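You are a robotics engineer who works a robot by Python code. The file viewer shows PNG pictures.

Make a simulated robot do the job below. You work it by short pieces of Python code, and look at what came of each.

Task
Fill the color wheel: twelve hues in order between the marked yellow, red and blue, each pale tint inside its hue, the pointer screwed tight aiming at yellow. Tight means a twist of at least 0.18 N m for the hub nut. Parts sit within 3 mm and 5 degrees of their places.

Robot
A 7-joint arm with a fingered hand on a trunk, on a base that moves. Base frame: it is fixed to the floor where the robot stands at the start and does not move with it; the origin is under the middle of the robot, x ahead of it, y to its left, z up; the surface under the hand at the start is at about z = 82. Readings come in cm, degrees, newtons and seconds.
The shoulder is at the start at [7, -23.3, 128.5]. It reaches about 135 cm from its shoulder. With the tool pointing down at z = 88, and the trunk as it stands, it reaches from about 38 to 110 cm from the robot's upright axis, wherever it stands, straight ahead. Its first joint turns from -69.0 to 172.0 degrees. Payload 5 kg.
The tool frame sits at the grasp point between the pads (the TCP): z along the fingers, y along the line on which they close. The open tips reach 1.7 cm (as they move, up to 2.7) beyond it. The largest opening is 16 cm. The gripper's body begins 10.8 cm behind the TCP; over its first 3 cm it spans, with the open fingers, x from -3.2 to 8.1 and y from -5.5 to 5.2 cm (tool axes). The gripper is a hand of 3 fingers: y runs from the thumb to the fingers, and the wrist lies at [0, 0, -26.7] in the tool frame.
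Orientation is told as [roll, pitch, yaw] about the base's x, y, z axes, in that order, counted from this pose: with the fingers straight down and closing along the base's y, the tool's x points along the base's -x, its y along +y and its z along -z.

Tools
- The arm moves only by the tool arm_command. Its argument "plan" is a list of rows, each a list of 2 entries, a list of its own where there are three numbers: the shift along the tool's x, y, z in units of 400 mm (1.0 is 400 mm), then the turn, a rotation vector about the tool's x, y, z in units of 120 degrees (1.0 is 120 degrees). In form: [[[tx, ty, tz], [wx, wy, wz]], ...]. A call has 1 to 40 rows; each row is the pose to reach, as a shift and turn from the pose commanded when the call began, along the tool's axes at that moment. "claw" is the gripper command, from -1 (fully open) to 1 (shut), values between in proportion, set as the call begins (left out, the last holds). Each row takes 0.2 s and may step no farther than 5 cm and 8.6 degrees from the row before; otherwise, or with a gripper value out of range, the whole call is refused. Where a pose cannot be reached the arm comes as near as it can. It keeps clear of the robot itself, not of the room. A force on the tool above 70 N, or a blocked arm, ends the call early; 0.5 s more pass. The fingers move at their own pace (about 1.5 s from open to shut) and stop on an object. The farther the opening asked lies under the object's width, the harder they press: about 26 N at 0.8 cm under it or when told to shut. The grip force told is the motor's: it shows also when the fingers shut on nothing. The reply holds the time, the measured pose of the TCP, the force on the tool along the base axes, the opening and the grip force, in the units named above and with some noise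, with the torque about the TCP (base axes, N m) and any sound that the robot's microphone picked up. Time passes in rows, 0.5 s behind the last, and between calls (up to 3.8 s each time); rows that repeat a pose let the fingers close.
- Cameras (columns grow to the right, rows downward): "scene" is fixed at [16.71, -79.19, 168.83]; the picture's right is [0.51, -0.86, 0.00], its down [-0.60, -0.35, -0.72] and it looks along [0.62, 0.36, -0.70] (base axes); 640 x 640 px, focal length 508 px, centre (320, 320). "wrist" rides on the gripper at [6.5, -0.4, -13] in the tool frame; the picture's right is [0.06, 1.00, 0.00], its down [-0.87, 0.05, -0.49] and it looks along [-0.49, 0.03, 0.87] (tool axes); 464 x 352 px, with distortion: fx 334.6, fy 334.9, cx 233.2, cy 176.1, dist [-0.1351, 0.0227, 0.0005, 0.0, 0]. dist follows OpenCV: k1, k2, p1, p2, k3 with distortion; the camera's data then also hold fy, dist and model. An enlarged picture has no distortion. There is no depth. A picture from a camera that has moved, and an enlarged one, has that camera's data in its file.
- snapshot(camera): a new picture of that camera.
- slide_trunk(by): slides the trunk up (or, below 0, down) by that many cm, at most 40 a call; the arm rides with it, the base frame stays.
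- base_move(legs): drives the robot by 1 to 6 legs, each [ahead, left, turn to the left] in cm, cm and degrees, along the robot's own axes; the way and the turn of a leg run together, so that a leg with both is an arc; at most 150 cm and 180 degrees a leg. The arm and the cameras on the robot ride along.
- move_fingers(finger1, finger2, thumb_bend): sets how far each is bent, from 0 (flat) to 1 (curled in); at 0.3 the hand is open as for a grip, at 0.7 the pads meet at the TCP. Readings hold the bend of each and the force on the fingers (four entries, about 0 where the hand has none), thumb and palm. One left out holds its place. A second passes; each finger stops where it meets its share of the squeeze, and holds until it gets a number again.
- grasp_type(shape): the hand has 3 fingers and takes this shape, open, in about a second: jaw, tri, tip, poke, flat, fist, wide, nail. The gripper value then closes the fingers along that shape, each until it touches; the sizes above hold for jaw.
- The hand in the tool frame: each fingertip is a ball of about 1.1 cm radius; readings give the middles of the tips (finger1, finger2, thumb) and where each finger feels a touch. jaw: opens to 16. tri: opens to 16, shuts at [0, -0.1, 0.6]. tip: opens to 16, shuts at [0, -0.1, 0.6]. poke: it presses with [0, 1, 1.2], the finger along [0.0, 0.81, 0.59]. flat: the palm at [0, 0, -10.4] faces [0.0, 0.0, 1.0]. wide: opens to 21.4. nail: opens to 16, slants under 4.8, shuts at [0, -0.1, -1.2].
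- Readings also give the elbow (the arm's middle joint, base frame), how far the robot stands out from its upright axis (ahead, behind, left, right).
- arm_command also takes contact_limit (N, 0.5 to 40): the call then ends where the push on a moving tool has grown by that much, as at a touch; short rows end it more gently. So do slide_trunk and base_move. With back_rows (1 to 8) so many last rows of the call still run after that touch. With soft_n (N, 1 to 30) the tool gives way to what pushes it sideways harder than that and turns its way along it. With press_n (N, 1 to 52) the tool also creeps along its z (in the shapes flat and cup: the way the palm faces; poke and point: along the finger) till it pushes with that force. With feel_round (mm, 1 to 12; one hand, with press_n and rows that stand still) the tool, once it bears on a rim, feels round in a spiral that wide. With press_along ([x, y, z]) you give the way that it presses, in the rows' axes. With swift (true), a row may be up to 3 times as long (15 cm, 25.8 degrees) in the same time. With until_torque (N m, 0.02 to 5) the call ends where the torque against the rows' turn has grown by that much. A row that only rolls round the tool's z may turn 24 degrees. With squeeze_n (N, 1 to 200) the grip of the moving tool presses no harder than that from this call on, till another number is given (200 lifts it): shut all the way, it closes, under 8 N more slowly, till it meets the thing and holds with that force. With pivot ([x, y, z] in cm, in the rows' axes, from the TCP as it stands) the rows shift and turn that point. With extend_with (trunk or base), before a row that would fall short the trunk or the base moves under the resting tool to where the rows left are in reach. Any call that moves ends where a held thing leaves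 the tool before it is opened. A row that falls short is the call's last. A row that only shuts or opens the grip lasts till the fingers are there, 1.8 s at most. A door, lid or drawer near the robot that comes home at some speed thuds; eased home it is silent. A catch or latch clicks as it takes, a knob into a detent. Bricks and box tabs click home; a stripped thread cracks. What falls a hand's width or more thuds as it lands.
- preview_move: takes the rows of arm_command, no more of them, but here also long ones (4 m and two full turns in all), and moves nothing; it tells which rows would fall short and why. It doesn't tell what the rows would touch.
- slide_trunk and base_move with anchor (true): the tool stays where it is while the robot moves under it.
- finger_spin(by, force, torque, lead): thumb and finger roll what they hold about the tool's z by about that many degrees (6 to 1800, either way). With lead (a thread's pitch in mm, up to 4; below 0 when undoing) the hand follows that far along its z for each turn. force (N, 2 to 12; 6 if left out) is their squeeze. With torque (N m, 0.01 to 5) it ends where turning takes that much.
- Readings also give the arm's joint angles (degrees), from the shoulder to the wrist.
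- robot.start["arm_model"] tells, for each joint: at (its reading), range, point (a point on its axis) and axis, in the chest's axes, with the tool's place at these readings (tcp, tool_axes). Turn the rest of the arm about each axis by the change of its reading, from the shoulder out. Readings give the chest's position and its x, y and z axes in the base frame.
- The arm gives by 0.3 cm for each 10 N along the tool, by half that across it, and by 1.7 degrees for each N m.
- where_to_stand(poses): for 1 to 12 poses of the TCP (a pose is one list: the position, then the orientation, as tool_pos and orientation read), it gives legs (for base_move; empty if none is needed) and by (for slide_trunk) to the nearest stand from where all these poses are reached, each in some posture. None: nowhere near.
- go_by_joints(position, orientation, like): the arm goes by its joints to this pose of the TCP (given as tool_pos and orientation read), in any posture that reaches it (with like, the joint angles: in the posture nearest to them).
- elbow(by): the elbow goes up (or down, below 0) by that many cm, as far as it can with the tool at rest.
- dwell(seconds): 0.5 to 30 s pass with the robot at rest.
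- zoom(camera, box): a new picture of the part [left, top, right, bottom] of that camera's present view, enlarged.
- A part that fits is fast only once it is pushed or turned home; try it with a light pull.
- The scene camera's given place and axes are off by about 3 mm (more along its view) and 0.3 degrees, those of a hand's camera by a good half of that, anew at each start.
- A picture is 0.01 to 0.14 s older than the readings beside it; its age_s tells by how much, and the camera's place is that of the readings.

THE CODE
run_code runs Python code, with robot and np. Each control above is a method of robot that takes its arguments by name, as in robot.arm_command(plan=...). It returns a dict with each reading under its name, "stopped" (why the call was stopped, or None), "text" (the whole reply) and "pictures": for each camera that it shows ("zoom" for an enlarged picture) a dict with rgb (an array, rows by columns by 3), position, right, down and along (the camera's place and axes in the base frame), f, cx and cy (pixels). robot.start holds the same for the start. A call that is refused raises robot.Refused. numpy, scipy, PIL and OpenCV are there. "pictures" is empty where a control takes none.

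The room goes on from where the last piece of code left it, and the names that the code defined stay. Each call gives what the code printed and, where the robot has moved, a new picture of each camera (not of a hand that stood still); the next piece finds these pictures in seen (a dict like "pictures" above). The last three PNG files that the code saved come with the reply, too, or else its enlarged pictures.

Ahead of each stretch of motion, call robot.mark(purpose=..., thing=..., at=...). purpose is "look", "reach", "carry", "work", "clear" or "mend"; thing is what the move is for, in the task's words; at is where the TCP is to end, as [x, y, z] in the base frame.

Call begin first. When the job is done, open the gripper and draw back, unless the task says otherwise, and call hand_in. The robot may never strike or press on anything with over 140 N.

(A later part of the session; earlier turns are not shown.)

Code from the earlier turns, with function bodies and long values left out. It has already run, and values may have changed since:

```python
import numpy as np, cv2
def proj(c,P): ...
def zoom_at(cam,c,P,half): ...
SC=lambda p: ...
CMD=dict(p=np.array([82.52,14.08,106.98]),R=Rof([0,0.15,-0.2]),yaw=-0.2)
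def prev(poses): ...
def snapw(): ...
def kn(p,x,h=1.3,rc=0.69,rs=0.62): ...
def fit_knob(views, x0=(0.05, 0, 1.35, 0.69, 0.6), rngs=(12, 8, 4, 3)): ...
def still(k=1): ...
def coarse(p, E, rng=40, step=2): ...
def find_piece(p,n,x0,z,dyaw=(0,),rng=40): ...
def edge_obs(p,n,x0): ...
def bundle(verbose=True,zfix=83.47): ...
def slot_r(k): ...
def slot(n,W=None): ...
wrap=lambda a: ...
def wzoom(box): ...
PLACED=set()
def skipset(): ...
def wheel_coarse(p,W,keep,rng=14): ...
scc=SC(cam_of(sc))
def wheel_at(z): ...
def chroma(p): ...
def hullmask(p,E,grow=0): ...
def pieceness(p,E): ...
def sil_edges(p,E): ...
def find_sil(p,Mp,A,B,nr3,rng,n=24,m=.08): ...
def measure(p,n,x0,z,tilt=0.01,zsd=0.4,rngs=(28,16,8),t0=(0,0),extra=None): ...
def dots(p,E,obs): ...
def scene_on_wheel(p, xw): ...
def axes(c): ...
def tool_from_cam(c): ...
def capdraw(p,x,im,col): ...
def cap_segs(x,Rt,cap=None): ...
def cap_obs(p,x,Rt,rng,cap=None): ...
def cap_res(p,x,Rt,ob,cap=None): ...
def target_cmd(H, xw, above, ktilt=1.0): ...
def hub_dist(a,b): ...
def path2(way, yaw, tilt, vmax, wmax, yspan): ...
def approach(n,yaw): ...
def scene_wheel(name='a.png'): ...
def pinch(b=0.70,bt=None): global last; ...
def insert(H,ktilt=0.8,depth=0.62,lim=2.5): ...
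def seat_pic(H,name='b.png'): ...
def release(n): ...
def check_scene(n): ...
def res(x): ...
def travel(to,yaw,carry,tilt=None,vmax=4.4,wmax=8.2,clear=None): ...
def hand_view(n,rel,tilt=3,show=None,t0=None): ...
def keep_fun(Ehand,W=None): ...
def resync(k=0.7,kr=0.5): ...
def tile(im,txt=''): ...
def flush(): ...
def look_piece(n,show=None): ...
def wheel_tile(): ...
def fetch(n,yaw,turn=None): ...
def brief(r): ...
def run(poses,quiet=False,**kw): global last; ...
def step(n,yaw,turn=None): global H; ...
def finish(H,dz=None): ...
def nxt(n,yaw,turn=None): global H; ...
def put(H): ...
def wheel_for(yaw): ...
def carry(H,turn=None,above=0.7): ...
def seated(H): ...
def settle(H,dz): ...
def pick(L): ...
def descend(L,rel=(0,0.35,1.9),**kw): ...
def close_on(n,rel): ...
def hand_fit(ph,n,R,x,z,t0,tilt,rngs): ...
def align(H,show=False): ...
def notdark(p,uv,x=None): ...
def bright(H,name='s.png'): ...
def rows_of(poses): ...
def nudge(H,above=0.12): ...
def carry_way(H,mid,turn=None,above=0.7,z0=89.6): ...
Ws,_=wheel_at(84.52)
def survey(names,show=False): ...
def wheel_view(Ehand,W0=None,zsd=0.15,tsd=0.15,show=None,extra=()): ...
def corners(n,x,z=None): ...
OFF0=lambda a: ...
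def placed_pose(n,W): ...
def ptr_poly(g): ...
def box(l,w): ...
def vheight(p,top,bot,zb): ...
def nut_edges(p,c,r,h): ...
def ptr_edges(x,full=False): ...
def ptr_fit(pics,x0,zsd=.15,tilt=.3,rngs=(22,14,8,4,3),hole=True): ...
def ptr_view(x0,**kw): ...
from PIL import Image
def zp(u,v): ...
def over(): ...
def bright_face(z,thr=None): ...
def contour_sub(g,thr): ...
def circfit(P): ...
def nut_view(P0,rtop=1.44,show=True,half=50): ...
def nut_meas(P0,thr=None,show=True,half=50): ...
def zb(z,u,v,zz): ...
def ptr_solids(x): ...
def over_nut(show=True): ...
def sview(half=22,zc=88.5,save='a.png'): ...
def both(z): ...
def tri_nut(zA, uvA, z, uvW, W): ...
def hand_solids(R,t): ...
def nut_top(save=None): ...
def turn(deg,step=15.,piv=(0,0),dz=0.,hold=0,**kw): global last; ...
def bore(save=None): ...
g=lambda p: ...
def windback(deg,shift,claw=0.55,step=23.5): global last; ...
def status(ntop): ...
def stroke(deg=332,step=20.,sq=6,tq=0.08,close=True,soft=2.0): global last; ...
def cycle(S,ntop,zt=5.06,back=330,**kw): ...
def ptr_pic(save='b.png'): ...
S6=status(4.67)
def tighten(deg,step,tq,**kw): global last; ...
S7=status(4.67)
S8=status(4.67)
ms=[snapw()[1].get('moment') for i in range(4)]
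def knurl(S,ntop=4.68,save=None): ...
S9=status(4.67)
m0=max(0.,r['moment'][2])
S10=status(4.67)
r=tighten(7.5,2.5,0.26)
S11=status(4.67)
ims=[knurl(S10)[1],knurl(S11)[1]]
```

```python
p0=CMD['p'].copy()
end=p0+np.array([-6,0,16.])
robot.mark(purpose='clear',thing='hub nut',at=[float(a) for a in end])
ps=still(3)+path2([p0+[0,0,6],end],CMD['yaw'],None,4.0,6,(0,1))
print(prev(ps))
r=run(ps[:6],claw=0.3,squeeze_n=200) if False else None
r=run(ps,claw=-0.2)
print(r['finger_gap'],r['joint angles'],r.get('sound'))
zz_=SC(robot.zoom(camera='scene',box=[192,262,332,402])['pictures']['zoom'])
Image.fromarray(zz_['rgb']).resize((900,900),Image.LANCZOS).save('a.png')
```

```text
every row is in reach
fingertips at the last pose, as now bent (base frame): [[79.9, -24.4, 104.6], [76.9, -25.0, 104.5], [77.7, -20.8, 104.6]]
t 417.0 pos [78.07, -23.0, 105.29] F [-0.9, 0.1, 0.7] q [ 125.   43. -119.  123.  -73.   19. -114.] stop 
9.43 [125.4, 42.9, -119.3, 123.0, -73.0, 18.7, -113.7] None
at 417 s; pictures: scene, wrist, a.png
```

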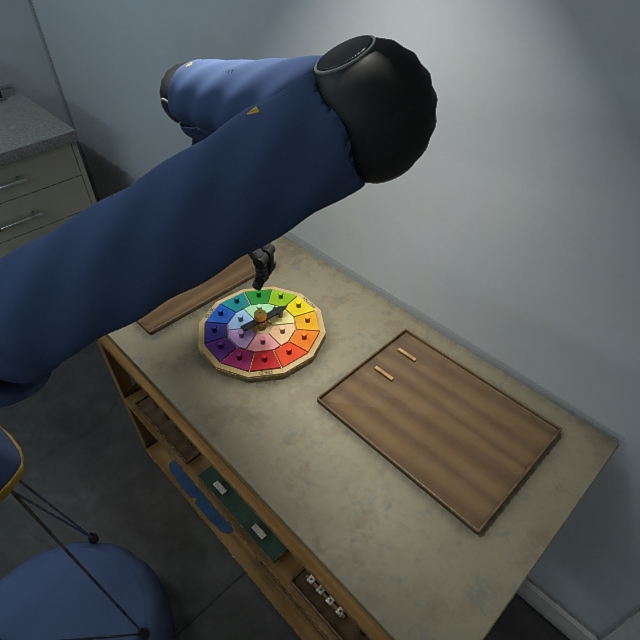

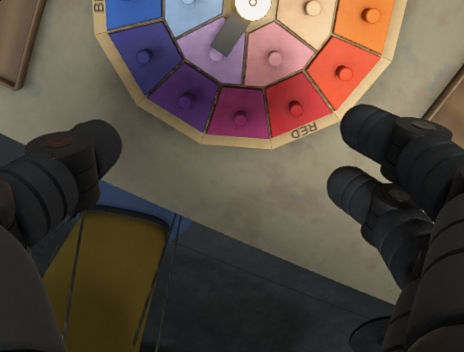

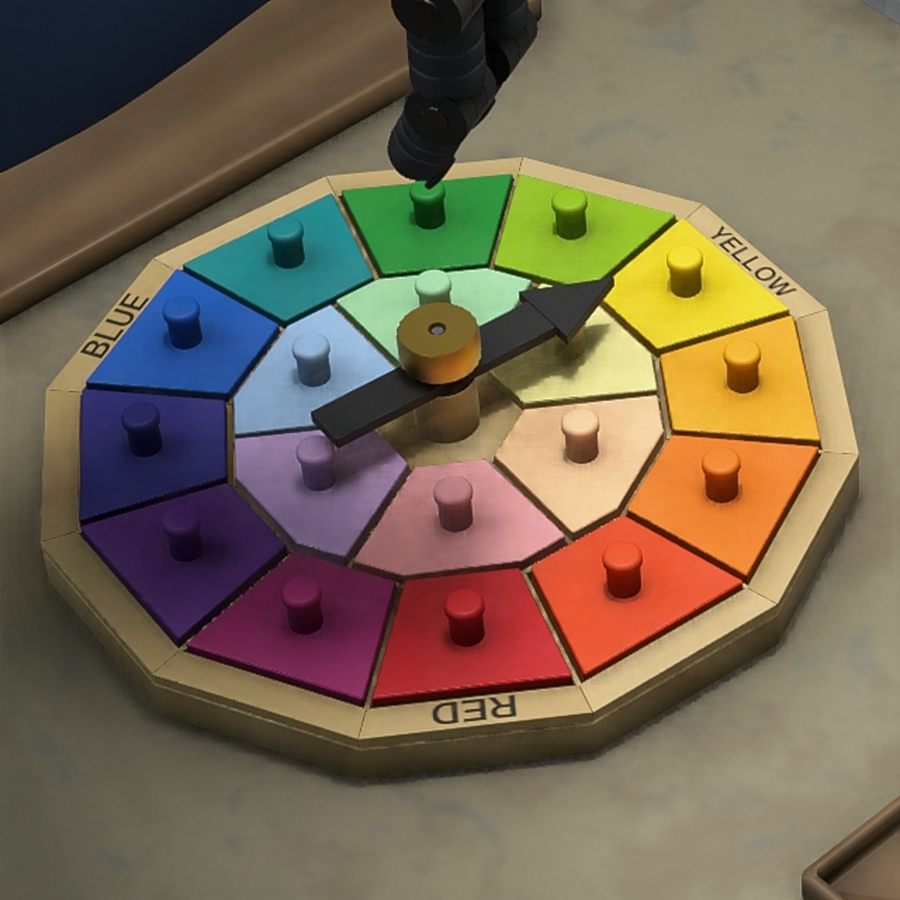

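```python
zP=SC(zoom_at('scene',scc,np.r_[Ws[:2]+[1.2,-.5],87.3],32))
x,e,m=ptr_fit([zP],np.r_[Ws[:2],Ws[3],Ws[2]+2.82,0,0],zsd=.05,tilt=.2,rngs=(4,3,3),hole=False)
print('pointer',x.round(2),round(e,2),m,'wheel',Ws,'aim error',round(x[2]-Ws[3],2))
print('nut top',nut_top())
_=survey(sorted(PLACED))
Image.fromarray(zP['_im']).save('a.png')
```

```text
pointer [ 84.25 -23.45 -21.1   87.31   0.01   0.25] 0.19 60 wheel [ 84.203 -23.545  84.52  -21.16 ] aim error 0.06
nut top (np.float64(4.659999999999992), np.float32(25.0))
blue [-0.01 -0.1   0.05] 0.26 83 | bviolet [-0.02 -0.06  0.16] 0.43 82 | green [ 0.04 -0.05 -0.05] 0.23 78 | orange [-0.06  0.1  -0.16] 0.43 83 | pblue [ 0.02 -0.08 -0.03] 0.25 94 | pgreen [0.15 0.07 0.42] 0.12 85 | porange [-0.04  0.04  0.24] 0.17 123 | pred [-0.07 -0.02  0.83] 0.38 123 | pviolet [-0.06 -0.07  0.15] 0.35 105 | pyellow [ 0.04  0.05 -0.21] 0.24 82 | red [-0.13  0.02  0.01] 0.16 83 | rorange [-0.04  0.11  0.01] 0.28 83 | rviolet [-0.02 -0.04  0.22] 0.39 83 | teal [ 0.01 -0.02  0.08] 0.15 83 | violet [-0.04 -0.07  0.2 ] 0.32 83 | yellow [0.04 0.1  0.13] 0.28 80 | ygreen [0.06 0.05 0.12] 0.19 76 | yorange [-0.01  0.09  0.45] 0.33 83 |
at 417 s; pictures: a.png
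```

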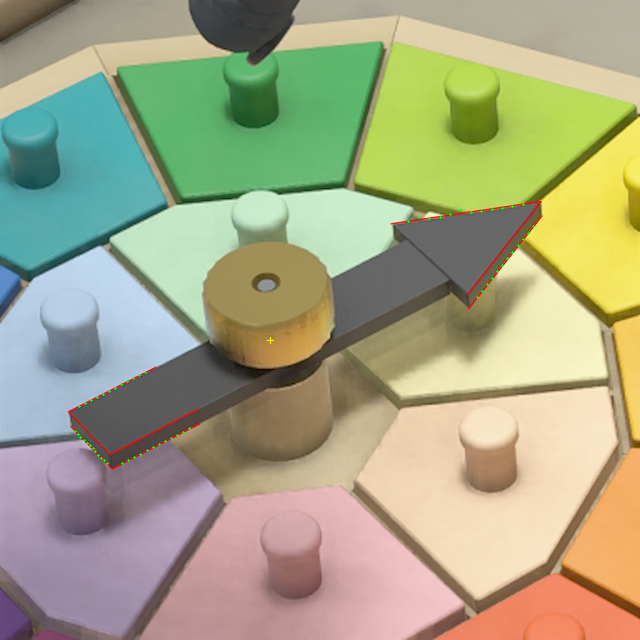

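Request:
hand_in()

```text
Handed in.
```

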